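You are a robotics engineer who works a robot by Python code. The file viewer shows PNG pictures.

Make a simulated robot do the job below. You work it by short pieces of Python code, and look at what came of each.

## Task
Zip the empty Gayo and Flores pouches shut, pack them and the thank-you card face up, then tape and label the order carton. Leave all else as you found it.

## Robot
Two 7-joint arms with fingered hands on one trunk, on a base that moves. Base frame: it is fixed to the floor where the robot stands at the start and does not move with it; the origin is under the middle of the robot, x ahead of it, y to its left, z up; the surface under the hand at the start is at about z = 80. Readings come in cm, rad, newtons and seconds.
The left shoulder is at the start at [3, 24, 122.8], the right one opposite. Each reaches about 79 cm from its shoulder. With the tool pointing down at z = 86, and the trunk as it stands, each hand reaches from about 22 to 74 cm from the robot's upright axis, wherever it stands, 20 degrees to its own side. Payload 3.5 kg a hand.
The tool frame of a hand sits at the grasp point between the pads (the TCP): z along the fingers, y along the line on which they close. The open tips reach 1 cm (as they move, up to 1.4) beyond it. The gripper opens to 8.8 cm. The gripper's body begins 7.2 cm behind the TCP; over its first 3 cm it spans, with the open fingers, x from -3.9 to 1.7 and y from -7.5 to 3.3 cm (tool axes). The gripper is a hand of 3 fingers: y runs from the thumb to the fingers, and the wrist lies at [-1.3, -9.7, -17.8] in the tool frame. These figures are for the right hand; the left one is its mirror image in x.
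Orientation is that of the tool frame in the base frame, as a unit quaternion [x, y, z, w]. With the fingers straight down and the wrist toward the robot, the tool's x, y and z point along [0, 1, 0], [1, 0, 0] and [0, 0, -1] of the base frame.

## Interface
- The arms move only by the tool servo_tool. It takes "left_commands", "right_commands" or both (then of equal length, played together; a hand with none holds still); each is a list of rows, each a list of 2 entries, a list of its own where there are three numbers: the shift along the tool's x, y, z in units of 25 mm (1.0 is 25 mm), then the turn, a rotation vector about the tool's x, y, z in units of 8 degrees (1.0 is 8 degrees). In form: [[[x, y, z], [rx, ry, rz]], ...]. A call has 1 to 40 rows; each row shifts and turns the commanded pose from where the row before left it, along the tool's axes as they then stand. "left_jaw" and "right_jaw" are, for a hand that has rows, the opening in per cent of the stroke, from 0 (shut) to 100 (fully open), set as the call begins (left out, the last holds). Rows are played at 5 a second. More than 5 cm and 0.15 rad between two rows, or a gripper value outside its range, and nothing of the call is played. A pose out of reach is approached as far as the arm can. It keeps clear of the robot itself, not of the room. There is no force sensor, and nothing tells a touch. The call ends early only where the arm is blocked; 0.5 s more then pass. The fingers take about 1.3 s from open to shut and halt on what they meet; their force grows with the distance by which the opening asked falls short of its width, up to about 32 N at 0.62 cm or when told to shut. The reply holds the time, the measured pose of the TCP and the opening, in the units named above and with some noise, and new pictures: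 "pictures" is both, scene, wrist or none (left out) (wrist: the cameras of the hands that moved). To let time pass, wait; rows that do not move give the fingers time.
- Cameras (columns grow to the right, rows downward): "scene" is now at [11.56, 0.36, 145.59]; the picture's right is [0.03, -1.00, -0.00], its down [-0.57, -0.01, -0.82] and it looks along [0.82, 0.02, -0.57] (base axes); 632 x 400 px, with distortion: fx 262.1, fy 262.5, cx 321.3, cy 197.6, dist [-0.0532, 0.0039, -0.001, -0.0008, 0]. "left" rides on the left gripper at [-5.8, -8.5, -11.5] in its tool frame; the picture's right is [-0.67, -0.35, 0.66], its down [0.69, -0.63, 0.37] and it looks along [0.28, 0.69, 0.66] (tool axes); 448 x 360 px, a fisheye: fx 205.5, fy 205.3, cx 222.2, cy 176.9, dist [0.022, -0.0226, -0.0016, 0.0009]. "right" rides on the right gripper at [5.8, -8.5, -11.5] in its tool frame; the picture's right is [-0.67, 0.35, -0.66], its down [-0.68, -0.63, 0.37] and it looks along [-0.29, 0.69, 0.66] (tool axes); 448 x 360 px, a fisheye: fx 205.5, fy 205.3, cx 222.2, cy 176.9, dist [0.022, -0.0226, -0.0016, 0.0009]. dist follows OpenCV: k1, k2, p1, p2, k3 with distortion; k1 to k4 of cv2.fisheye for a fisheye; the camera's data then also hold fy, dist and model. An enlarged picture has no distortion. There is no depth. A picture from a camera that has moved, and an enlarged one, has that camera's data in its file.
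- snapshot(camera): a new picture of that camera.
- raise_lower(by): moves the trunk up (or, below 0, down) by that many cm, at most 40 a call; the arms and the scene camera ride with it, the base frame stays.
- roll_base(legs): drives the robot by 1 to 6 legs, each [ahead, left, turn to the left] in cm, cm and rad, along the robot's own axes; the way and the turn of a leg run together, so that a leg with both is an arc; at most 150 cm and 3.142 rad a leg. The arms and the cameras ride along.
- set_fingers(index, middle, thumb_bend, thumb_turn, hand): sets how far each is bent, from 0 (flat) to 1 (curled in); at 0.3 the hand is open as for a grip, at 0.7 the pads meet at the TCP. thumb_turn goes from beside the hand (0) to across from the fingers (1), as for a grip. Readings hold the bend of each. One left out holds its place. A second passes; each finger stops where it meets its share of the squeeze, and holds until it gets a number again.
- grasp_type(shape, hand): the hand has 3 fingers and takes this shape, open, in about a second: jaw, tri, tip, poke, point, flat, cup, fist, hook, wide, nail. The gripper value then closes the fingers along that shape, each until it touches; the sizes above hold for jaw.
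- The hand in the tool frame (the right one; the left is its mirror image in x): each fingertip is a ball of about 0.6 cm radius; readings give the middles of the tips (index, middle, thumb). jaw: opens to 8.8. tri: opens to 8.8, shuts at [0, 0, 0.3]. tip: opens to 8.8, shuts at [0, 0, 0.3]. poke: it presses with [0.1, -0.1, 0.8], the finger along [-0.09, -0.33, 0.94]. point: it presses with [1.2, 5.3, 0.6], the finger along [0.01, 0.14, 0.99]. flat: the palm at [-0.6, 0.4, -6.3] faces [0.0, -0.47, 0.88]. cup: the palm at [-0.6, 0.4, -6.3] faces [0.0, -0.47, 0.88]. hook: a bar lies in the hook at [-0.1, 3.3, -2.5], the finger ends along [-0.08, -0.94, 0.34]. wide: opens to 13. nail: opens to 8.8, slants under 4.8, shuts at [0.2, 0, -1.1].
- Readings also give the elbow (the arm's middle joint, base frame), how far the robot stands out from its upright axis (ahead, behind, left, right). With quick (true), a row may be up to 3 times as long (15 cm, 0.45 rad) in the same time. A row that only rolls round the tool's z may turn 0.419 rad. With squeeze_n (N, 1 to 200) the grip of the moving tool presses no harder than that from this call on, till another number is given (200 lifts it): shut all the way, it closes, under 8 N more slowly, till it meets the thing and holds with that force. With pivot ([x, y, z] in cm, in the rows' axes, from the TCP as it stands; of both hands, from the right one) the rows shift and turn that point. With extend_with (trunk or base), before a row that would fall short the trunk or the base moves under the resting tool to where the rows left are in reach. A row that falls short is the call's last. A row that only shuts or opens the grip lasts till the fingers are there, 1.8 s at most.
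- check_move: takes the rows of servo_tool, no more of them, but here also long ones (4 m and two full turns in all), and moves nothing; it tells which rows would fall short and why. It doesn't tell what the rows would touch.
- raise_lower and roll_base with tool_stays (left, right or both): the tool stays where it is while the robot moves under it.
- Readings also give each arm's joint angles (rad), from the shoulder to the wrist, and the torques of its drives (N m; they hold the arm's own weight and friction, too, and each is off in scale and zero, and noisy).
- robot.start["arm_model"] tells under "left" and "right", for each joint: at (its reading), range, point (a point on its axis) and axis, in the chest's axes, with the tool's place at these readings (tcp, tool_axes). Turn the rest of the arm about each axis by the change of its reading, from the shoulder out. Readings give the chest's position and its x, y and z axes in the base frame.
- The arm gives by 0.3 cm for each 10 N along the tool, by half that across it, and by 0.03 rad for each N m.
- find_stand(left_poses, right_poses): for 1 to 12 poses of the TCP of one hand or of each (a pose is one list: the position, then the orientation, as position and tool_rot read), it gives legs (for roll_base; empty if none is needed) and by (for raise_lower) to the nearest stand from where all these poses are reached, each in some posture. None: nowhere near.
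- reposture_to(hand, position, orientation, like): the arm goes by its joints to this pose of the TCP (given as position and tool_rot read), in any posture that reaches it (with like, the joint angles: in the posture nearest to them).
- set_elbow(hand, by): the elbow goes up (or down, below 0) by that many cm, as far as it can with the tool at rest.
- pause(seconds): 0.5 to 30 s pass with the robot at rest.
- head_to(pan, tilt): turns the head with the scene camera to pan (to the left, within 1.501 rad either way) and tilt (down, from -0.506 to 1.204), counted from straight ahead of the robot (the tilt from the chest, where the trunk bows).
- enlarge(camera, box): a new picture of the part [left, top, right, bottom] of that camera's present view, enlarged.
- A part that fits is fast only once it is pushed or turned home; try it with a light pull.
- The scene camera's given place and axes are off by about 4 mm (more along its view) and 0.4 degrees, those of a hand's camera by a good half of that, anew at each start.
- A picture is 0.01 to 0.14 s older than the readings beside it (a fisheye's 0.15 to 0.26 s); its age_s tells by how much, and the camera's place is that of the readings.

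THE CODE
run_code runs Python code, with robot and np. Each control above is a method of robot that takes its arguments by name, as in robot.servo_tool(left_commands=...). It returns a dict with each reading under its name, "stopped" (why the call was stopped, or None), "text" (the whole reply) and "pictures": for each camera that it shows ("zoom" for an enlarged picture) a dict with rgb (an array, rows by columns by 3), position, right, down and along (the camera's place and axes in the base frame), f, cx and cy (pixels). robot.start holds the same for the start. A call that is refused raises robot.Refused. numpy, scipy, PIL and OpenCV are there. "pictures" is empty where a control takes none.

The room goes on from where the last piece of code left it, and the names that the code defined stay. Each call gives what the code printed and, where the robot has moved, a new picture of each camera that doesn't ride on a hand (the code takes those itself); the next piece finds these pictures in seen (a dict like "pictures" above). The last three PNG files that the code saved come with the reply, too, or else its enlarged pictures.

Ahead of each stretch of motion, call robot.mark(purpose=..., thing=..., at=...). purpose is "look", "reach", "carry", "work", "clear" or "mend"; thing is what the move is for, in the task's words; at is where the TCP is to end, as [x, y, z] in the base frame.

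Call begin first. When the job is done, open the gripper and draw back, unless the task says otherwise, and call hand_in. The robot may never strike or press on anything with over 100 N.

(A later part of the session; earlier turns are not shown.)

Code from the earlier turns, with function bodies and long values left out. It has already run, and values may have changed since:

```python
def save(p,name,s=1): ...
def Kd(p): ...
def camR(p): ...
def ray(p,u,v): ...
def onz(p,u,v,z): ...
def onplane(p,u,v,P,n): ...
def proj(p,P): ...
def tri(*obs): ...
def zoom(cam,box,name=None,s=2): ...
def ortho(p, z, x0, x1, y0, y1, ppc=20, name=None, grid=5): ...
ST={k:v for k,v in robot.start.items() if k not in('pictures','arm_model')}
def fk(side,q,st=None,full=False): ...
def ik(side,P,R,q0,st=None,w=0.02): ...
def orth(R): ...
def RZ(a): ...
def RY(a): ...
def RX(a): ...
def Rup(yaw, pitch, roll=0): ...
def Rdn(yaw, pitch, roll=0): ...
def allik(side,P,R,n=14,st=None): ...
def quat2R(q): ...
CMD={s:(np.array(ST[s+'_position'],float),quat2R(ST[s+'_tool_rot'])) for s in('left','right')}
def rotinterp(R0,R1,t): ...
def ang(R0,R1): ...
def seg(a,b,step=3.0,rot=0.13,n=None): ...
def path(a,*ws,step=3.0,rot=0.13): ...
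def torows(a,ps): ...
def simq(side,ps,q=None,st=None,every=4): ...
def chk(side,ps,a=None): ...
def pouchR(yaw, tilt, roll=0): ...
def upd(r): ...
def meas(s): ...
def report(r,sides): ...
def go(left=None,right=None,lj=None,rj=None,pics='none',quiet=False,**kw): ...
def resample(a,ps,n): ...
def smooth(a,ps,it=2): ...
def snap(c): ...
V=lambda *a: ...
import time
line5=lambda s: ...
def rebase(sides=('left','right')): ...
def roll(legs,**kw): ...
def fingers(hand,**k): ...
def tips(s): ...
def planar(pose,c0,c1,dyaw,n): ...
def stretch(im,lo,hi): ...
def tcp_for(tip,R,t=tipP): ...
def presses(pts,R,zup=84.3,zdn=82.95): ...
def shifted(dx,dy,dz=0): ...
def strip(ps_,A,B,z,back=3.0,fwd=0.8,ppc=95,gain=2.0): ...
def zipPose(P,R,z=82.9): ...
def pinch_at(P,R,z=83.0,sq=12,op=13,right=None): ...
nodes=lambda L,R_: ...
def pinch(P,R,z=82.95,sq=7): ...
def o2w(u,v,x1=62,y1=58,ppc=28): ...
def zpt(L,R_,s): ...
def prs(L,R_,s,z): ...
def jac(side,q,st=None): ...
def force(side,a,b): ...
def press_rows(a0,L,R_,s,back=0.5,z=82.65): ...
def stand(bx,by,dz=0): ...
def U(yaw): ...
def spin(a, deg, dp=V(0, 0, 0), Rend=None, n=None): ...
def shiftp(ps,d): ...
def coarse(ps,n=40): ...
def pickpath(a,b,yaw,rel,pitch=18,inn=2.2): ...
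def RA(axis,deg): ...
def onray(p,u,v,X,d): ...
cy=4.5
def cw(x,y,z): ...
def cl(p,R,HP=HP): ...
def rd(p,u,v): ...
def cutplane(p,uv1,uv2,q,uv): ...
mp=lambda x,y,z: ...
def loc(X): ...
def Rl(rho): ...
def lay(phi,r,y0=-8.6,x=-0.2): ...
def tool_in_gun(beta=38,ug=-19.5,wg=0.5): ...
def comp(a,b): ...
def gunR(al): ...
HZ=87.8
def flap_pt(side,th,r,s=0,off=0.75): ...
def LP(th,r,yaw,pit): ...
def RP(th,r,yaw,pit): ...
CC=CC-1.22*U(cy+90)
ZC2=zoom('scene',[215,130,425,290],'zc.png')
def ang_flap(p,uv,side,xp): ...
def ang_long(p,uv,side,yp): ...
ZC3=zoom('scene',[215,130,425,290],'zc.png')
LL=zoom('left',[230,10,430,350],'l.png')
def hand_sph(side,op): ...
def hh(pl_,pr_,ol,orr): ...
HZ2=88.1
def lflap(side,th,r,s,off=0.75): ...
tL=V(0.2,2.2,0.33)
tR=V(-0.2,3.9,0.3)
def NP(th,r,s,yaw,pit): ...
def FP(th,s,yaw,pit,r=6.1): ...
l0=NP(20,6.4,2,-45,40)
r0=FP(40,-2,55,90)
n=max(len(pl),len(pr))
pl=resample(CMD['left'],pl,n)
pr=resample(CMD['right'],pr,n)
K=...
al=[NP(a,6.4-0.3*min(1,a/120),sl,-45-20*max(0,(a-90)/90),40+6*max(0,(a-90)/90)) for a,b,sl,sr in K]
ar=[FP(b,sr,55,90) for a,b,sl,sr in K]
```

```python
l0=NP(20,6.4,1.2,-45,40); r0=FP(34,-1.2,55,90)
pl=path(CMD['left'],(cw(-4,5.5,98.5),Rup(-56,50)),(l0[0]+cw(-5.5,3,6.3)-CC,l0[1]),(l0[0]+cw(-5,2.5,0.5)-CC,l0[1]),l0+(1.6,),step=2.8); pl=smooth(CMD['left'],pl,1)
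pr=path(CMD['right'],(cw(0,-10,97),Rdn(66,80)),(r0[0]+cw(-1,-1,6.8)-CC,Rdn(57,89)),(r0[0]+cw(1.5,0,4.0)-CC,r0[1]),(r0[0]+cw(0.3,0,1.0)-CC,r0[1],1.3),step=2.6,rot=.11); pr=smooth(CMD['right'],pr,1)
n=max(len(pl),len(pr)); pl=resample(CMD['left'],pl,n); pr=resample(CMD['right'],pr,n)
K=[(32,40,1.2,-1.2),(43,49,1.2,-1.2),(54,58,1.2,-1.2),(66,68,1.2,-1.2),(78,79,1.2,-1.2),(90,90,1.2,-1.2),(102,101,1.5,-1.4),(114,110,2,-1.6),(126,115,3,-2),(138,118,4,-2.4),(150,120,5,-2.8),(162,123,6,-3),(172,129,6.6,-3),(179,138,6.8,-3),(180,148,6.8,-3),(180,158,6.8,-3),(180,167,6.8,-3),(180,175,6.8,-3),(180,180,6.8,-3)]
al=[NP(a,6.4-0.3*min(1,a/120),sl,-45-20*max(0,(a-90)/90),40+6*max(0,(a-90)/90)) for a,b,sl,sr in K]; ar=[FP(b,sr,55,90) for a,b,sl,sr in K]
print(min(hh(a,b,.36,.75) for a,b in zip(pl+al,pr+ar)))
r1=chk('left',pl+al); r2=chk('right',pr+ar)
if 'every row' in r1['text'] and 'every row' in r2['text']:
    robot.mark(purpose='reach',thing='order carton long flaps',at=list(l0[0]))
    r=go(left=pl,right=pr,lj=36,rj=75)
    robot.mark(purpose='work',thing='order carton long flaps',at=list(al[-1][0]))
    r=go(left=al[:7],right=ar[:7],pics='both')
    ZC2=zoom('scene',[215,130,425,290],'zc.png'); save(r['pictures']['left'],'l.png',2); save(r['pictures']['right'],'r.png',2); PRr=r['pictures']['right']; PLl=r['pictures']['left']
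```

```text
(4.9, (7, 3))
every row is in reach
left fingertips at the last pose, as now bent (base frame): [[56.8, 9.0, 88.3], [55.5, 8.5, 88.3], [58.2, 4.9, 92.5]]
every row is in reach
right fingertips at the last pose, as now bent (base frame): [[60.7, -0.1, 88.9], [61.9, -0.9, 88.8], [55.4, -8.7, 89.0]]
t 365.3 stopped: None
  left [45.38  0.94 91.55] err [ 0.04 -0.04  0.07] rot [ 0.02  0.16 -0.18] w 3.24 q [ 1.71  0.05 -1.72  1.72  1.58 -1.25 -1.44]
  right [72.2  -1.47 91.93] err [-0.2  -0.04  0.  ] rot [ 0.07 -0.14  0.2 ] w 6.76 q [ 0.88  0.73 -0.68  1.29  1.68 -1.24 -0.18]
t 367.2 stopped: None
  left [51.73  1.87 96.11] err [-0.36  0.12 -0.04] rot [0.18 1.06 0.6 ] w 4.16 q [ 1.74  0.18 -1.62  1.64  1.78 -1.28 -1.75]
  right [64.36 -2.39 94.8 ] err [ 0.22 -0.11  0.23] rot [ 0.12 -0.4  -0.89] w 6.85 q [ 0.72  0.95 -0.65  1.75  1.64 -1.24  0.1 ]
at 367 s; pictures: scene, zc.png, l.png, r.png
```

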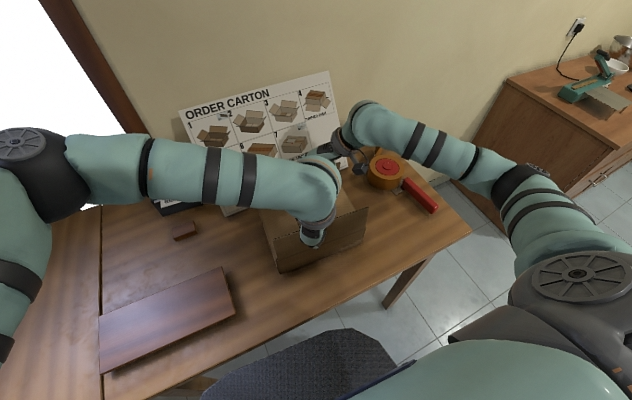

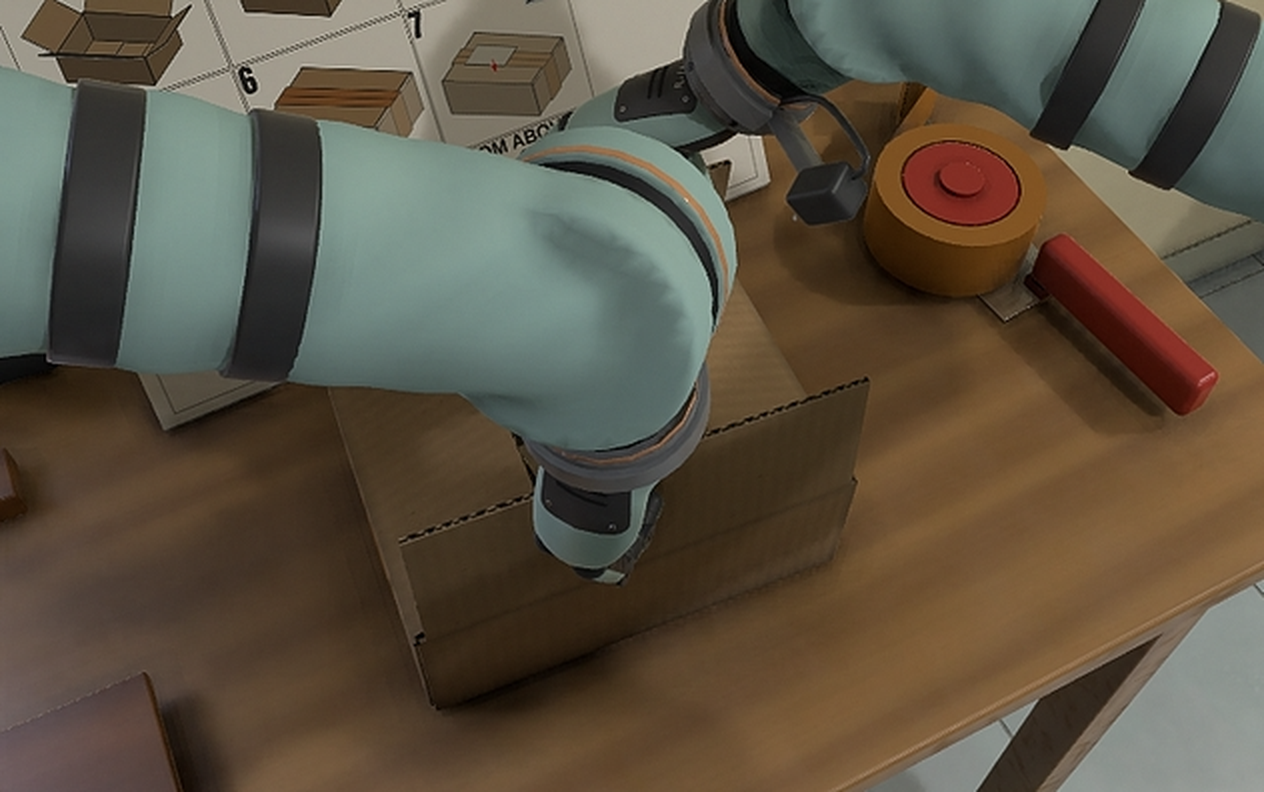

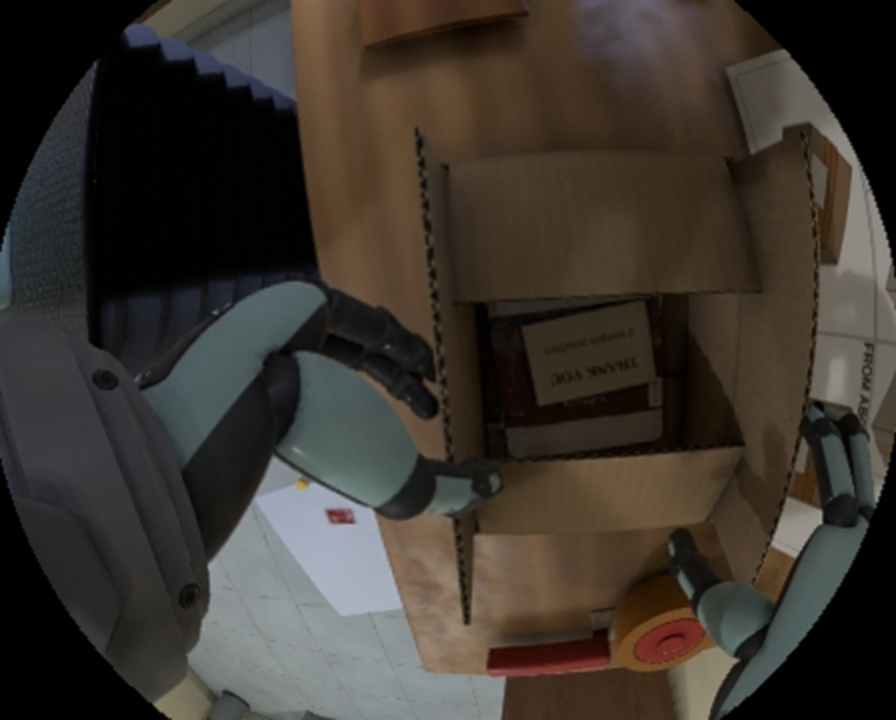

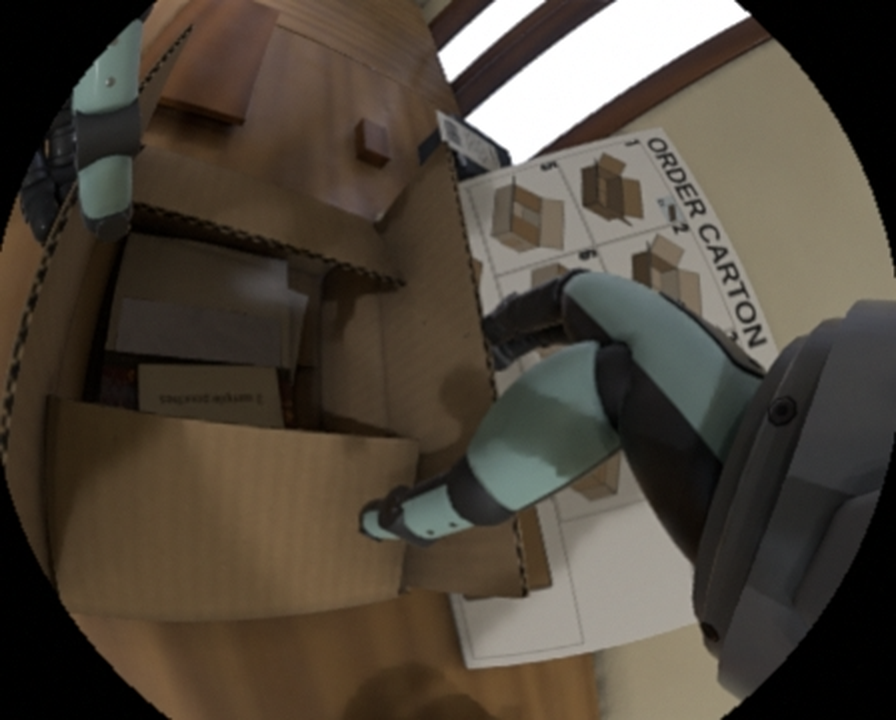

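```python
print('base NL',loc(onz(ZC2,435,708,80)),'base NR',loc(onz(ZC2,832,560,80)))
for n,uv in dict(NL=(421,637),NR=(856,480)).items(): print(n,loc(onz(ZC2,*uv,88)))
print('near tips',loc(tri((ZC2,400,541),(PLl,417/2,129/2))[0]),loc(tri((ZC2,868,379),(PLl,467/2,624/2))[0]))
print('far tips',loc(tri((PRr,438/2,112/2),(PLl,804/2,130/2))[0]),loc(tri((PRr,526/2,596/2),(PLl,755/2,588/2))[0]))
print('short tips far',loc(tri((PRr,403/2,283/2),(PLl,760/2,292/2))[0]),loc(tri((PRr,418/2,438/2),(PLl,743/2,445/2))[0]))
print('hinge corners by left cam',[loc(onz(PLl,u/2,v/2,88)) for u,v in((445,166),(726,158),(712,521),(475,533))])
print([loc(t) for t in tips('left')],[loc(t) for t in tips('right')])
L5=zoom('left',[195,60,295,290],'l.png')
```

```text
base NL [-7.02 12.05 80.  ] base NR [ -8.6  -10.56  80.  ]
NL [-6.91 11.81 88.  ]
NR [ -8.41 -10.76  88.  ]
near tips [-6.79 11.58 96.64] [-8.11 -9.96 96.59]
far tips [ 5.99 10.22 98.41] [  7.91 -11.71  95.37]
short tips far [ 7.57  3.97 91.81] [ 7.21 -4.22 91.47]
hinge corners by left cam [array([-7.37, 12.13, 88.  ]), array([ 8.58, 11.18, 88.  ]), array([  7.59, -11.84,  88.  ]), array([ -8.9 , -10.54,  88.  ])]
[array([-7.95,  2.53, 93.35]), array([-8.35,  1.19, 94.34]), array([-5.87, -0.49, 97.7 ])] [array([ 8.05, -1.16, 94.66]), array([ 8.61, -2.13, 94.53]), array([ 2.75, -7.42, 94.44])]
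at 369 s; pictures: l.png
```

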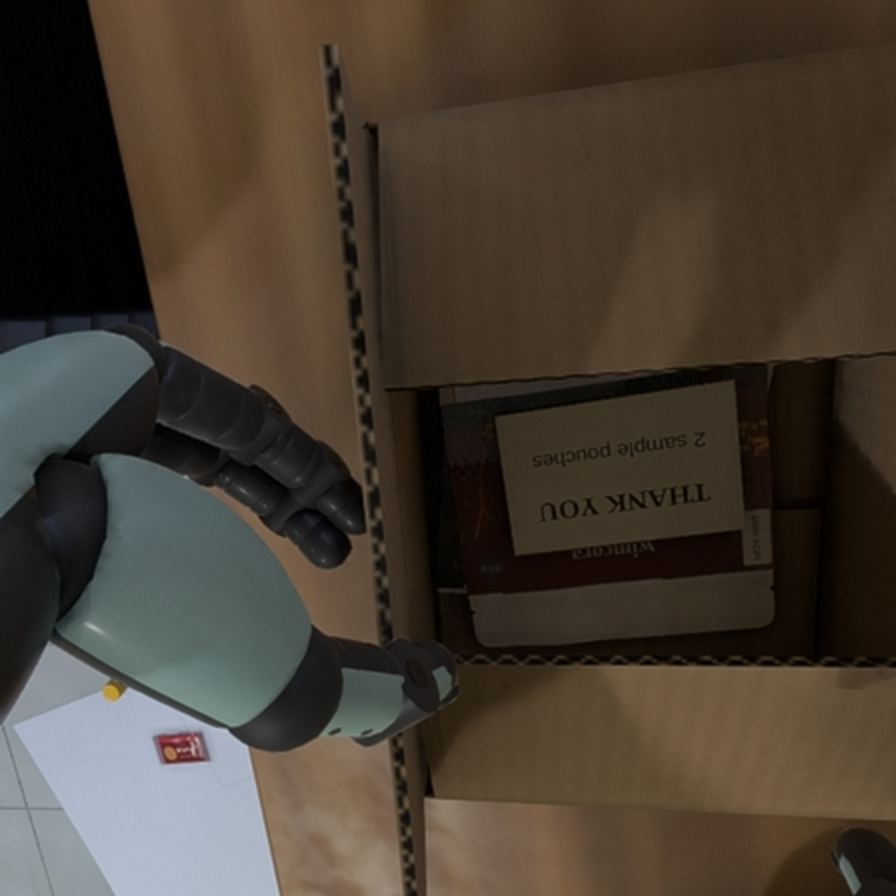

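```python
CC=cw(0.39,0.21,0); cy=cy-3.8
tL=V(0.2,1.75,0.33)
Rm=Rdn(cy+88,90)
hold=(cw(3.3,-0.15,88.2+0.25),Rm)
pr=path(CMD['right'],(CMD['right'][0]+cw(0.8,0,1.5)-CC,CMD['right'][1],1.6),(CMD['right'][0]+cw(0.3,0,4.4)-CC,Rdn(62,90)),(cw(3.3,-1,97.8),Rdn(cy+82,90)),(cw(3.3,-0.15,93),Rm),hold+(1.2,),step=2.2,rot=.11)
pr=pr[:2]+smooth(pr[1],pr[2:],1)
lw=NP(80,6.2,8.3,-38,38)
pl=path(CMD['left'],NP(84,6.2,1.6,-45,40),NP(78,6.2,5,-42,39),lw,step=1.5)
K=[92,104,116,128,140,152,163,173,180]
al=[NP(a,6.2-0.2*(a-90)/90,8.3,-38,38+4*(a-90)/90) for a in K]
print(len(pl),len(pr),[hh(pl[min(i,len(pl)-1)],b,.25,1)[0] for i,b in enumerate(pr)],[hh(a,hold,.25,1) for a in al])
print([loc(p_+R_@V(-.2,4.95,.3)) for p_,R_ in pr])
r1=chk('left',pl+al); r2=chk('right',pr)
```

```text
8 15 [7.7, 9.1, 11.0, 12.5, 13.7, 12.7, 11.7, 11.0, 10.4, 10.0, 9.9, 10.1, 10.2, 10.2, 10.4] [(9.3, (7, 5)), (8.1, (7, 5)), (7.0, (7, 5)), (5.9, (7, 5)), (5.0, (7, 5)), (4.1, (7, 3)), (3.1, (7, 3)), (2.4, (7, 3)), (2.1, (7, 3))]
[array([ 8.47, -0.27, 95.02]), array([ 8.87, -0.27, 95.77]), array([ 8.38, -0.09, 97.22]), array([ 7.78,  0.29, 98.23]), array([ 6.97,  1.08, 98.38]), array([ 6.06,  2.05, 98.08]), array([ 5.13,  2.98, 97.79]), array([ 4.38,  3.73, 97.17]), array([ 4.02,  4.19, 95.9 ]), array([ 3.84,  4.49, 94.3 ]), array([ 3.72,  4.72, 92.82]), array([ 3.67,  4.79, 91.56]), array([ 3.67,  4.79, 90.42]), array([ 3.67,  4.79, 89.29]), array([ 3.67,  4.79, 88.15])]
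every row is in reach
left fingertips at the last pose, as now bent (base frame): [[57.1, 10.7, 88.4], [56.4, 9.7, 88.6], [59.3, 8.7, 91.9]]
every row is in reach
right fingertips at the last pose, as now bent (base frame): [[61.9, 5.7, 88.1], [63.2, 5.5, 88.1], [62.1, -2.4, 88.1]]
at 369 s; pictures: scene
```

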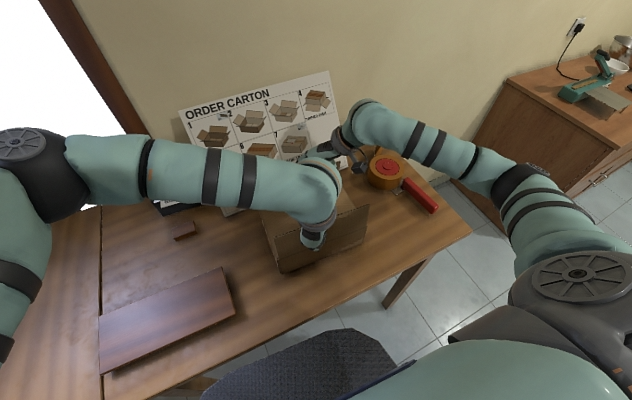

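```python
robot.mark(purpose='mend',thing='order carton short flaps',at=list(hold[0]))
r=go(left=pl,right=pr,lj=25,rj=100,pics='both')
ZC2=zoom('scene',[215,130,425,290],'zc.png'); save(r['pictures']['left'],'l.png',2); save(r['pictures']['right'],'r.png',2); PRr=r['pictures']['right']; PLl=r['pictures']['left']
print([loc(t) for t in tips('left')],[loc(t) for t in tips('right')])
```

```text
time_s: 372.0
left_position: [48.84, 9.68, 95.59]
left_tool_rot: [-0.402, 0.809, -0.39, 0.179]
left_width: 2.17
left_shape: jaw
left_bend: [0.6, 0.6, 0.6, 1.0]
left_fingertips: [[-0.52, 1.65, 0.3], [0.94, 1.72, 0.33], [-0.01, -1.84, 0.25]]
left_joint angles: [1.735, 0.37, -1.714, 2.004, 1.573, -1.244, -1.358]
left_joint torques: [12.79, 6.95, 6.92, -6.45, -1.7, -2.34, -0.06]
left_elbow: [49.55, 38.34, 127.07]
right_position: [63.53, 1.27, 96.91]
right_tool_rot: [0.096, 0.995, 0.026, 0.008]
right_width: 8.22
right_shape: jaw
right_bend: [0.27, 0.33, 0.28, 0.97]
right_fingertips: [[0.24, 5.31, 0.04], [-1.0, 4.67, 0.28], [0.05, -5.16, 0.1]]
right_joint angles: [0.82, 0.878, -0.654, 1.637, 1.979, -1.403, -0.33]
right_joint torques: [8.9, 4.76, 0.74, 5.09, 1.33, -2.32, -0.8]
right_elbow: [39.19, -25.64, 111.08]
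left joints allow a turn about the tool's z of: [1.047, -2.967]
right joints allow a turn about the tool's z of: [2.269, -3.84]
trunk travel left (down, up): [-30.4, 15.0]
robot x, y, heading: [14.78, 17.0, -0.002]
stands out: [53.4, 26.2, 30.1, 50.8]
chest position: [13.74, 17.11, 122.71]
chest axes: [[0.9979, 0.0013, -0.0644], [-0.0012, 1.0, 0.001], [0.0644, -0.0009, 0.9979]]
head pan, tilt: [-0.382, 0.85]
stopped in row 11 (right hand): the arm was blocked; the commanded pose is now the measured one
t 372.0 stopped: stopped in row 11 (right hand): the arm was blocked; the commanded pose is now the measured one
  left [48.84  9.68 95.59] err [-1.08  0.02 -0.07] rot [-0.35  1.79  0.18] w 2.17 q [ 1.74  0.37 -1.71  2.    1.57 -1.24 -1.36]
  right [63.53  1.27 96.91] err [ 1.16 -0.44  8.46] rot [ 2.97 -0.95 -9.72] w 8.22 q [ 0.82  0.88 -0.65  1.64  1.98 -1.4  -0.33]
[array([-10.46,   8.86,  94.11]), array([-11.39,   7.73,  94.07]), array([-9.04,  7.17, 96.86])] [array([ 5.3 ,  4.63, 97.15]), array([ 6.39,  3.77, 96.89]), array([ 3.36, -5.64, 96.53])]
at 372 s; pictures: scene, zc.png, l.png, r.png
```

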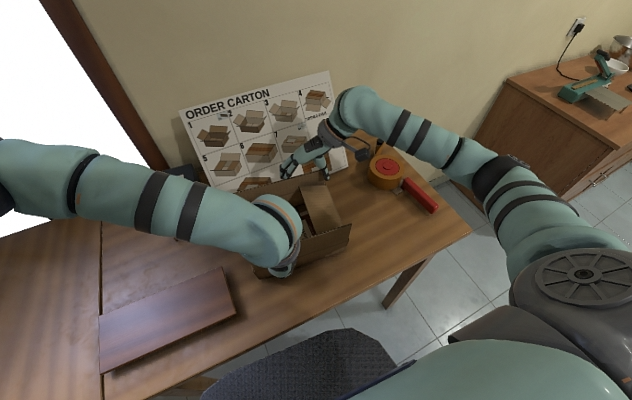

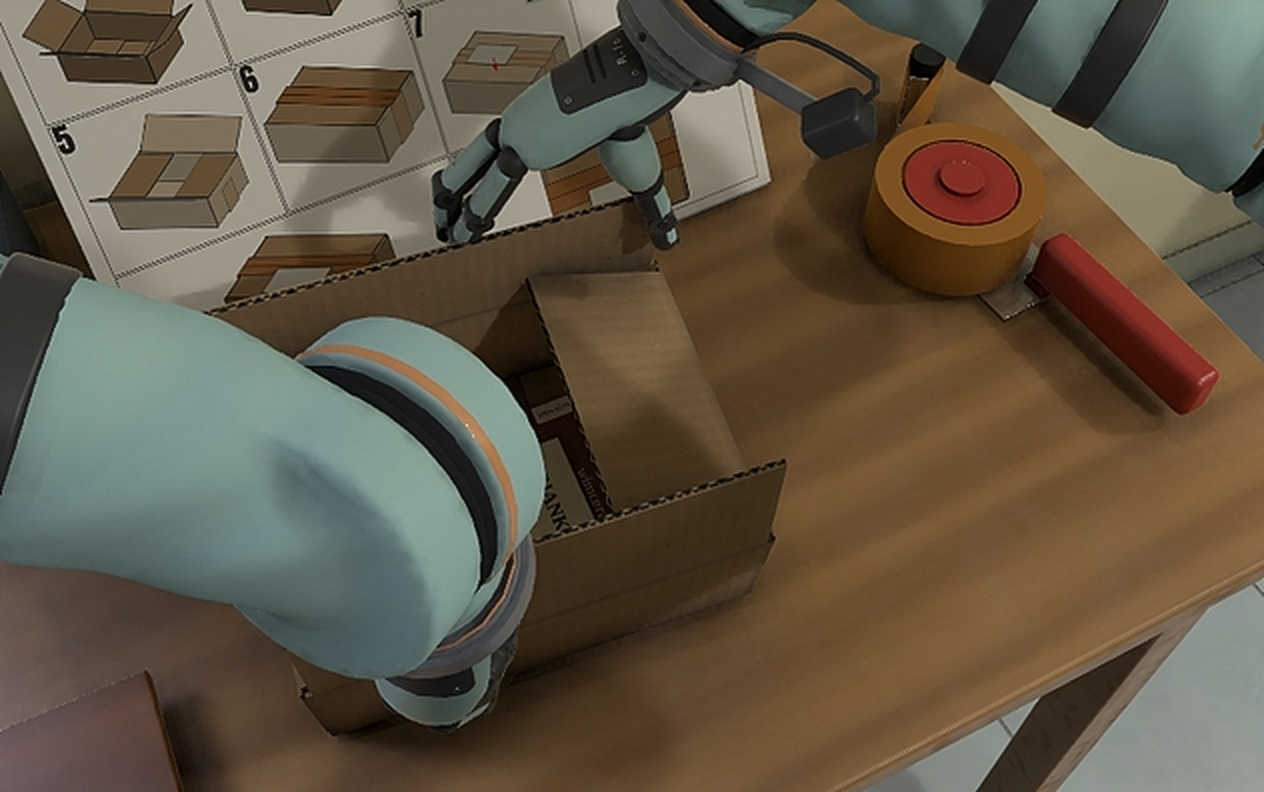

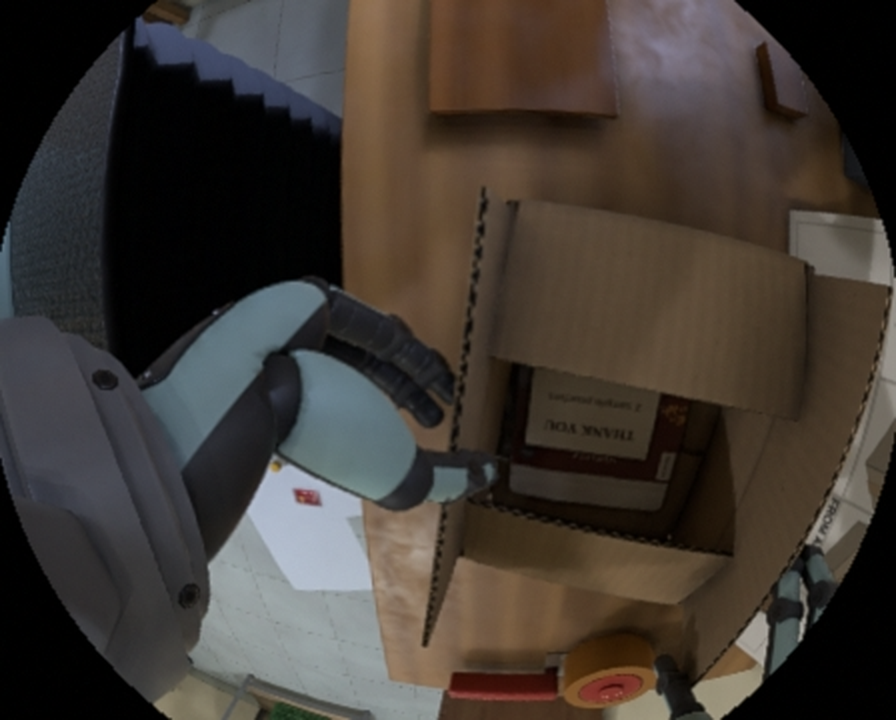

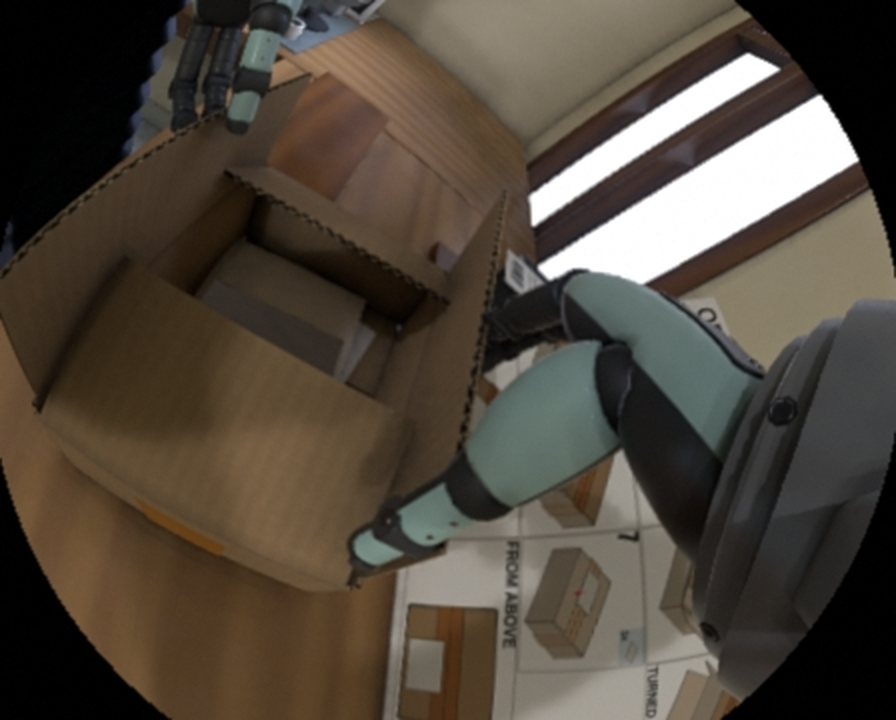

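```python
r=robot.snapshot(camera='scene'); 
print({k:r.get(k) for k in ('left_joint torques','right_joint torques','left_position','right_position','time_s')})
print('base NL',loc(onz(ZC2,333,735,80)),'base NR',loc(onz(ZC2,750,592,80)))
print('NR',loc(tri((ZC2,774,537),(PRr,37/2,407/2))[0]),'FR',loc(tri((ZC2,657,266),(PRr,353/2,580/2))[0]),'NL',loc(tri((ZC2,303,692),(PLl,511/2,203/2))[0]))
print('near R tip',loc(tri((ZC2,785,461),(PLl,425/2,644/2))[0]),'short R far tip',loc(tri((ZC2,528,280),(PLl,732/2,555/2))[0]))
print([loc(onz(ZC2,*uv,88)) for uv in((303,692),(774,537),(657,266))])
print(loc(onz(ZC2,206,311,96.4)),loc(onz(ZC2,620,203,96.4)),loc(onz(ZC2,785,461,96.4)))
Zf=zoom('scene',[270,145,340,200],'zf.png')
Rf=zoom('right',[215,120,305,210],'rf.png')
```

```text
{'left_joint torques': None, 'right_joint torques': None, 'left_position': None, 'right_position': None, 'time_s': None}
base NL [-7.66 16.47 80.  ] base NR [-8.35 -6.26 80.  ]
NR [-9.54 -5.9  88.38] FR [ 5.69 -6.16 92.1 ] NL [-9.08 16.74 88.88]
near R tip [-10.49  -5.18  96.51] short R far tip [ 5.38  0.89 94.  ]
[array([-8.67, 16.74, 88.  ]), array([-9.46, -6.21, 88.  ]), array([ 8.64, -7.71, 88.  ])]
[ 7.12 15.96 96.4 ] [ 6.56 -4.5  96.4 ] [-10.16  -5.4   96.4 ]
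at 375 s; pictures: zf.png, rf.png
```

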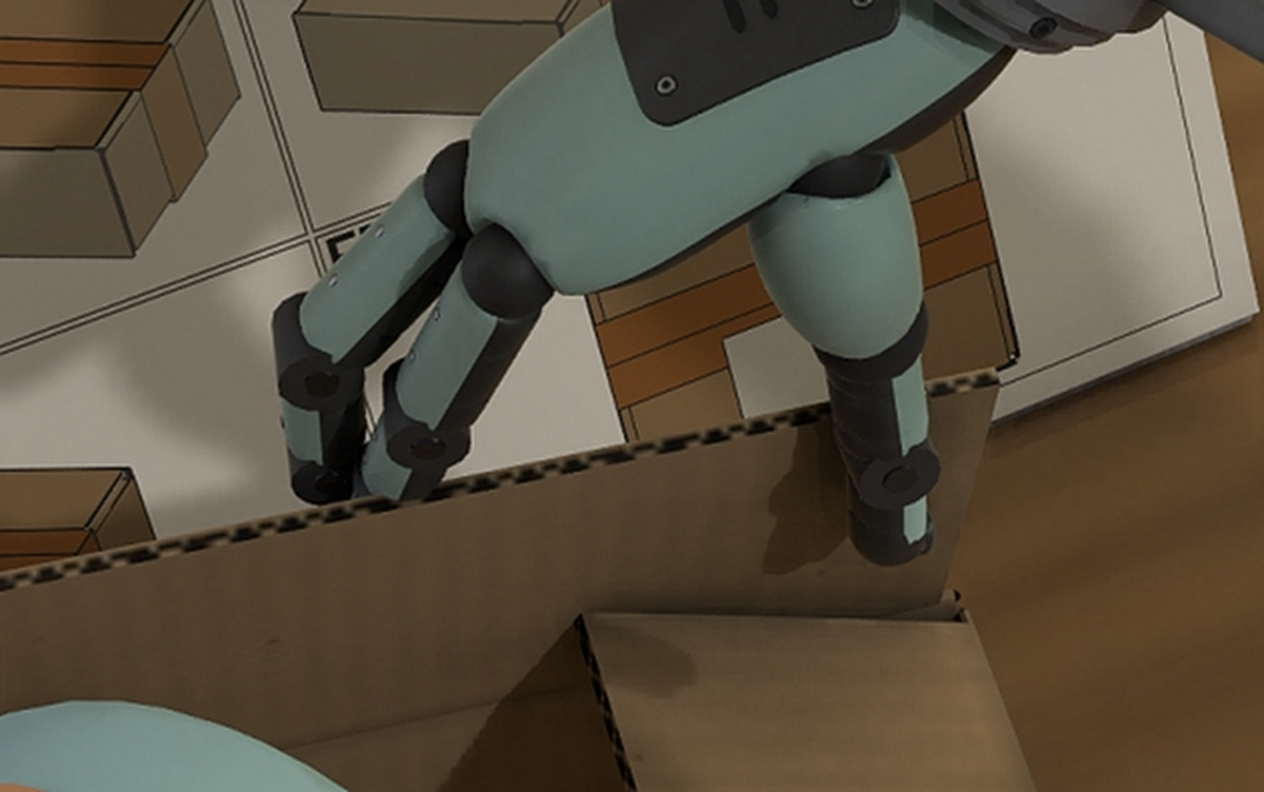

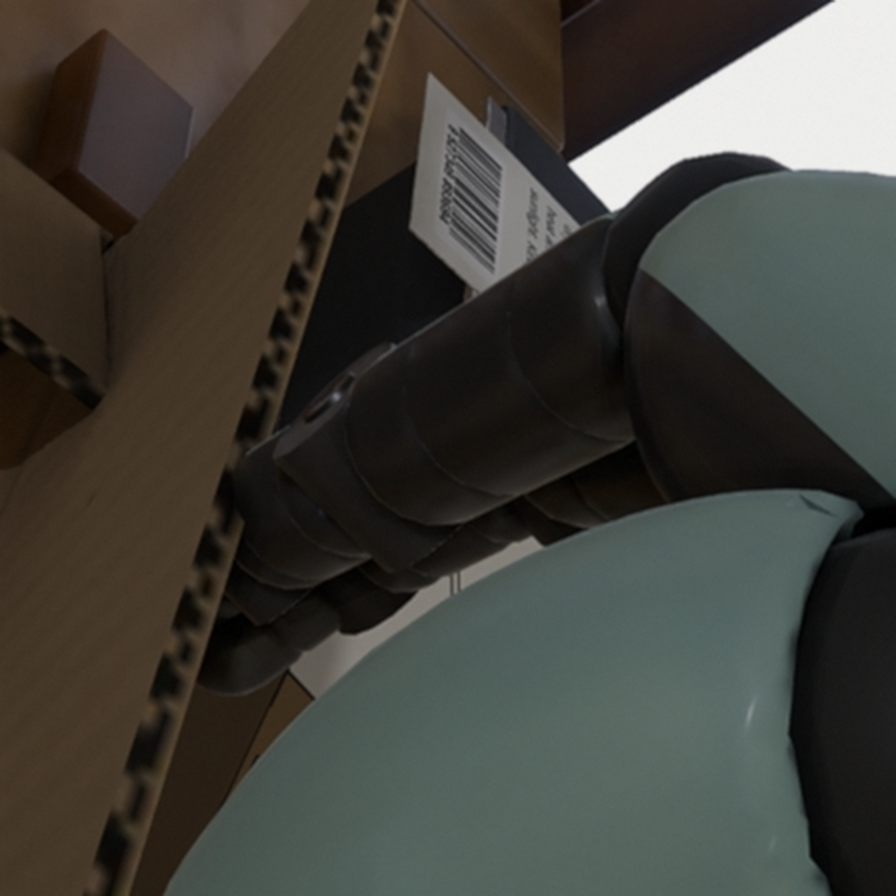

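```python
rebase()
piv=cw(-8,0,80); n=6
tl=tips('left')[0]; tr=tips('right')[0]
def mv(X,t): return piv+RA(U(cy+90),9*t)@(X-piv)-U(cy+90)*4.3*t-X
pl=[(CMD['left'][0]+mv(tl,t)-U(cy)*0.3*t,CMD['left'][1]) for t in np.linspace(0,1,n+1)[1:]]
pr=[(CMD['right'][0]+mv(tr,t)+U(cy)*0.3*t,CMD['right'][1]) for t in np.linspace(0,1,n+1)[1:]]
pl+=[(pl[-1][0]-U(cy)*d,pl[-1][1]) for d in(0.6,1.2,1.8)]
pr+=[(pr[-1][0]+U(cy)*d,pr[-1][1]) for d in(0.6,1.2,1.8)]
print(loc(tl+mv(tl,1)),loc(tr+mv(tr,1)))
robot.mark(purpose='mend',thing='order carton',at=list(pr[-1][0]))
r=go(left=pl,right=pr,pics='both')
ZC2=zoom('scene',[215,130,425,290],'zc.png'); save(r['pictures']['left'],'l.png',2); save(r['pictures']['right'],'r.png',2); PRr=r['pictures']['right']; PLl=r['pictures']['left']
print([loc(t) for t in tips('left')],[loc(t) for t in tips('right')],ST['left_joint torques'],ST['right_joint torques'])
```

```text
[-8.23  4.56 94.32] [ 7.82  0.33 94.86]
t 377.3 stopped: None
  left [49.68  5.38 95.86] err [ 0.65 -0.    0.06] rot [ 0.22 -0.69 -0.17] w 2.01 q [ 1.76  0.25 -1.68  1.85  1.64 -1.26 -1.4 ]
  right [68.33 -2.82 94.66] err [0.13 0.15 0.04] rot [-0.7   0.11  2.76] w 8.11 q [ 0.88  0.8  -0.64  1.31  2.09 -1.51 -0.59]
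[array([-9.54,  4.6 , 94.56]), array([-10.58,   3.43,  94.33]), array([-8.27,  2.85, 97.14])] [array([ 9.61, -0.02, 94.53]), array([10.92, -0.29, 94.58]), array([ 8.13, -9.25, 94.13])] [9.73, 3.36, 7.23, -0.75, -0.07, -0.1, -0.08] [12.41, 6.63, 4.23, 2.97, -0.1, -0.02, -0.07]
at 377 s; pictures: scene, zc.png, l.png, r.png
```

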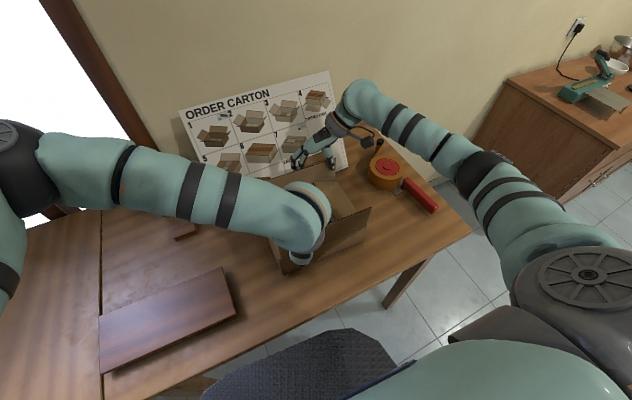

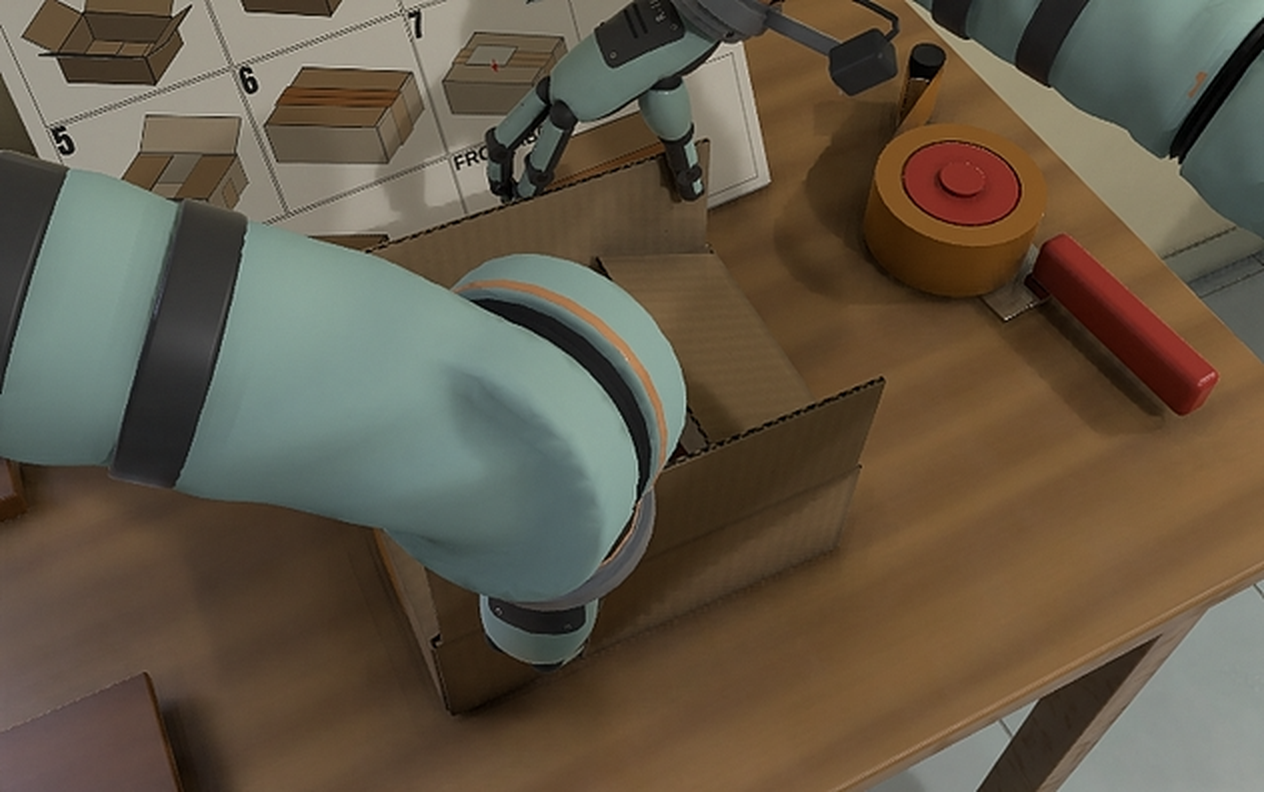

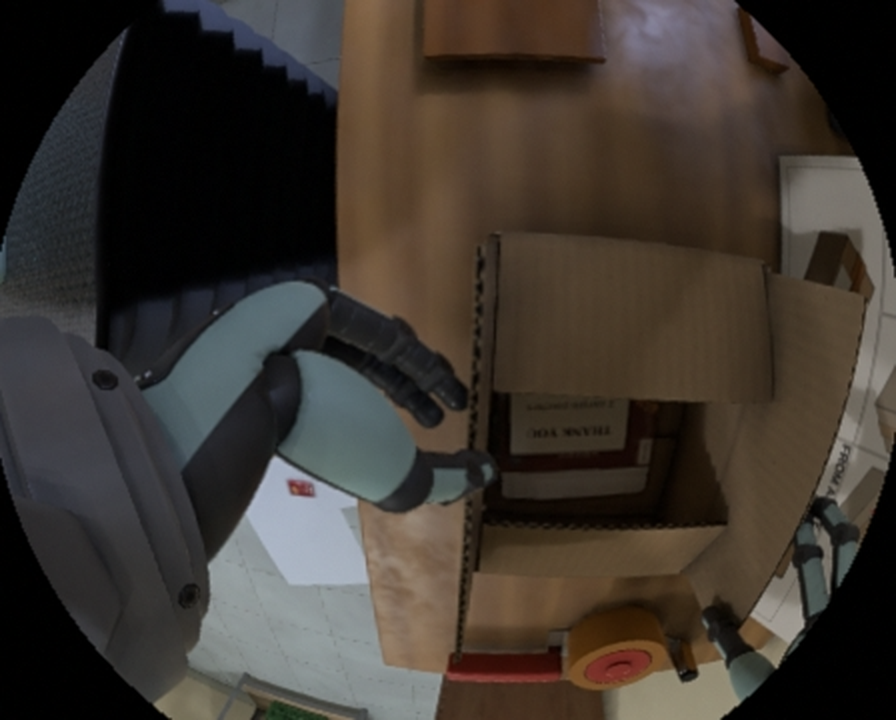

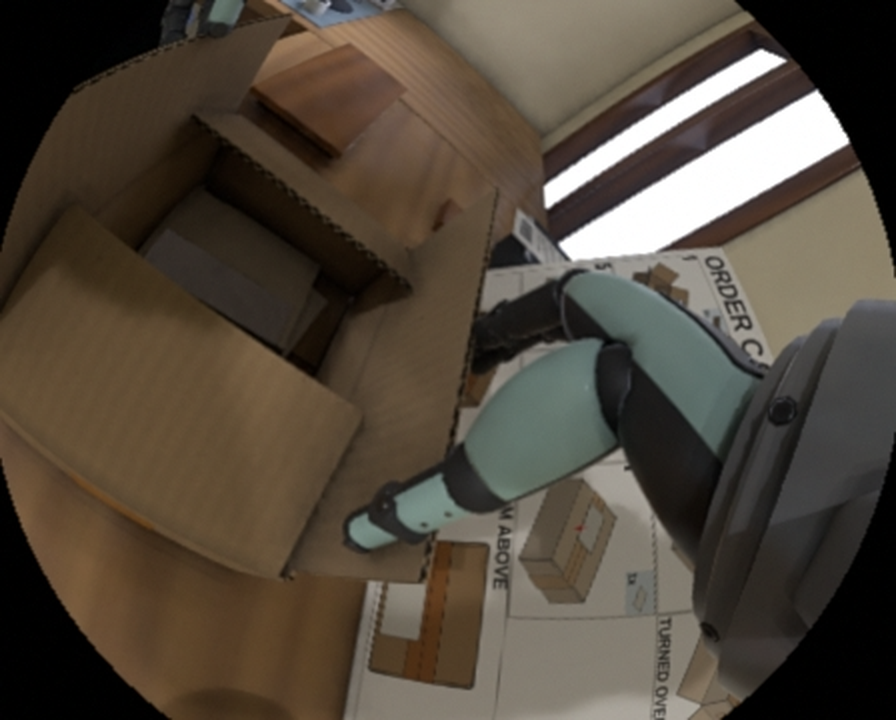

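```python
rebase()
bNL,bNR=loc(onz(ZC2,452,714,80)),loc(onz(ZC2,838,549,80)); print(bNL,bNR)
print([loc(onz(ZC2,*uv,88)) for uv in((437,642),(861,466),(709,249))])
print('left cam',[loc(onz(PLl,u/2,v/2,88)) for u,v in((497,235),(766,265),(690,577),(474,572))])
print('far R tip',loc(tri((ZC2,708,141),(PRr,427/2,581/2))[0]),'near R tip',loc(tri((ZC2,884,378),(PLl,455/2,665/2))[0]),'short R far',loc(tri((ZC2,596,257),(PRr,361/2,410/2))[0]))
Rr=CMD['right'][1]; print(np.degrees(np.arctan2(Rr[1,1],Rr[0,1])),Rr[:,2])
```

```text
[-8.79 10.64 80.  ] [ -7.76 -11.95  80.  ]
[array([-8.56, 10.51, 88.  ]), array([ -7.41, -12.13,  88.  ]), array([  8.78, -11.03,  88.  ])]
left cam [array([-8.84, 10.85, 88.  ]), array([ 7.16, 11.54, 88.  ]), array([  9.14, -11.63,  88.  ]), array([ -7.9 , -11.93,  88.  ])]
far R tip [  9.26 -10.54  96.35] near R tip [ -8.12 -11.33  96.69] short R far [ 7.69 -3.68 91.43]
81.75192503796691 [ 0.02  0.04 -1.  ]
at 377 s; pictures: none, as the robot has not moved
```

```python
CC=cw(-0.05,-0.17,0); cy=cy+2.7
Rm=Rdn(cy+87,90); hold=(cw(3.2,-0.15,88.45),Rm)
P0=CMD['right'][0]
pr=path(CMD['right'],(P0+V(0,0,0.3),Rdn(70,90)),rot=.1)
pr+=path(pr[-1],(P0+V(0,0,4.6),Rdn(70,90),1.6))
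p3=path(pr[-1],(cw(5.5,-2,100),Rdn(78,90)),(cw(3.3,-0.4,99),Rm),(cw(3.2,-0.15,93),Rm),step=2.0,rot=.11); p3=smooth(pr[-1],p3,1)
pr+=p3+path(p3[-1],hold+(1.2,))
lw=NP(76,6.2,8.3,-38,38)
pl=path(CMD['left'],NP(72,6.3,5.5,-38,38),lw,step=1.2)
print([loc(p_+R_@V(-.2,4.95,.3)) for p_,R_ in pr]); print(min(hh(pl[min(i,len(pl)-1)],b,.25,1) for i,b in enumerate(pr)))
r1=chk('left',pl); r2=chk('right',pr)
if 'every row' in r1['text'] and 'every row' in r2['text']:
    robot.mark(purpose='work',thing='order carton short flaps',at=list(hold[0]))
    r=go(left=pl,right=pr,pics='both')
    ZC2=zoom('scene',[215,130,425,290],'zc.png'); save(r['pictures']['left'],'l.png',2); save(r['pictures']['right'],'r.png',2); PRr=r['pictures']['right']; PLl=r['pictures']['left']
    print([loc(t) for t in tips('left')],[loc(t) for t in tips('right')])
```

```text
[array([10.55, -0.3 , 94.6 ]), array([10.87, -0.41, 94.63]), array([11.18, -0.55, 94.66]), array([11.18, -0.55, 96.09]), array([11.18, -0.55, 97.53]), array([11.18, -0.55, 98.96]), array([ 9.79,  0.55, 99.21]), array([ 8.4 ,  1.64, 99.45]), array([ 6.95,  2.69, 99.51]), array([ 5.39,  3.65, 99.2 ]), array([ 4.16,  4.33, 98.45]), array([ 3.73,  4.6 , 97.2 ]), array([ 3.71,  4.66, 95.7 ]), array([ 3.68,  4.72, 94.2 ]), array([ 3.66,  4.78, 92.7 ]), array([ 3.66,  4.78, 91.56]), array([ 3.66,  4.78, 90.42]), array([ 3.66,  4.78, 89.29]), array([ 3.66,  4.78, 88.15])]
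(10.3, (7, 3))
every row is in reach
left fingertips at the last pose, as now bent (base frame): [[48.8, 9.8, 93.9], [47.8, 8.7, 94.0], [50.0, 8.1, 96.6]]
every row is in reach
right fingertips at the last pose, as now bent (base frame): [[61.6, 6.1, 87.9], [63.0, 6.2, 87.9], [61.8, -3.2, 87.9]]
t 383.0 stopped: None
  left [49.11  8.79 95.42] err [ 0.02 -0.2  -0.1 ] rot [-0.02  0.06  0.08] w 2.07 q [ 1.75  0.34 -1.72  1.99  1.55 -1.25 -1.33]
  right [62.04  1.59 88.23] err [-0.18 -0.1  -0.22] rot [-0.  -0.   0.4] w 8.11 q [ 0.76  0.75 -0.72  1.47  1.97 -1.45 -0.62]
[array([-9.82,  8.63, 93.89]), array([-10.69,   7.53,  93.86]), array([-8.46,  6.84, 96.72])] [array([ 2.77,  4.38, 87.92]), array([ 4.11,  4.43, 87.93]), array([ 2.75, -4.9 , 87.97])]
at 383 s; pictures: scene, zc.png, l.png, r.png
```

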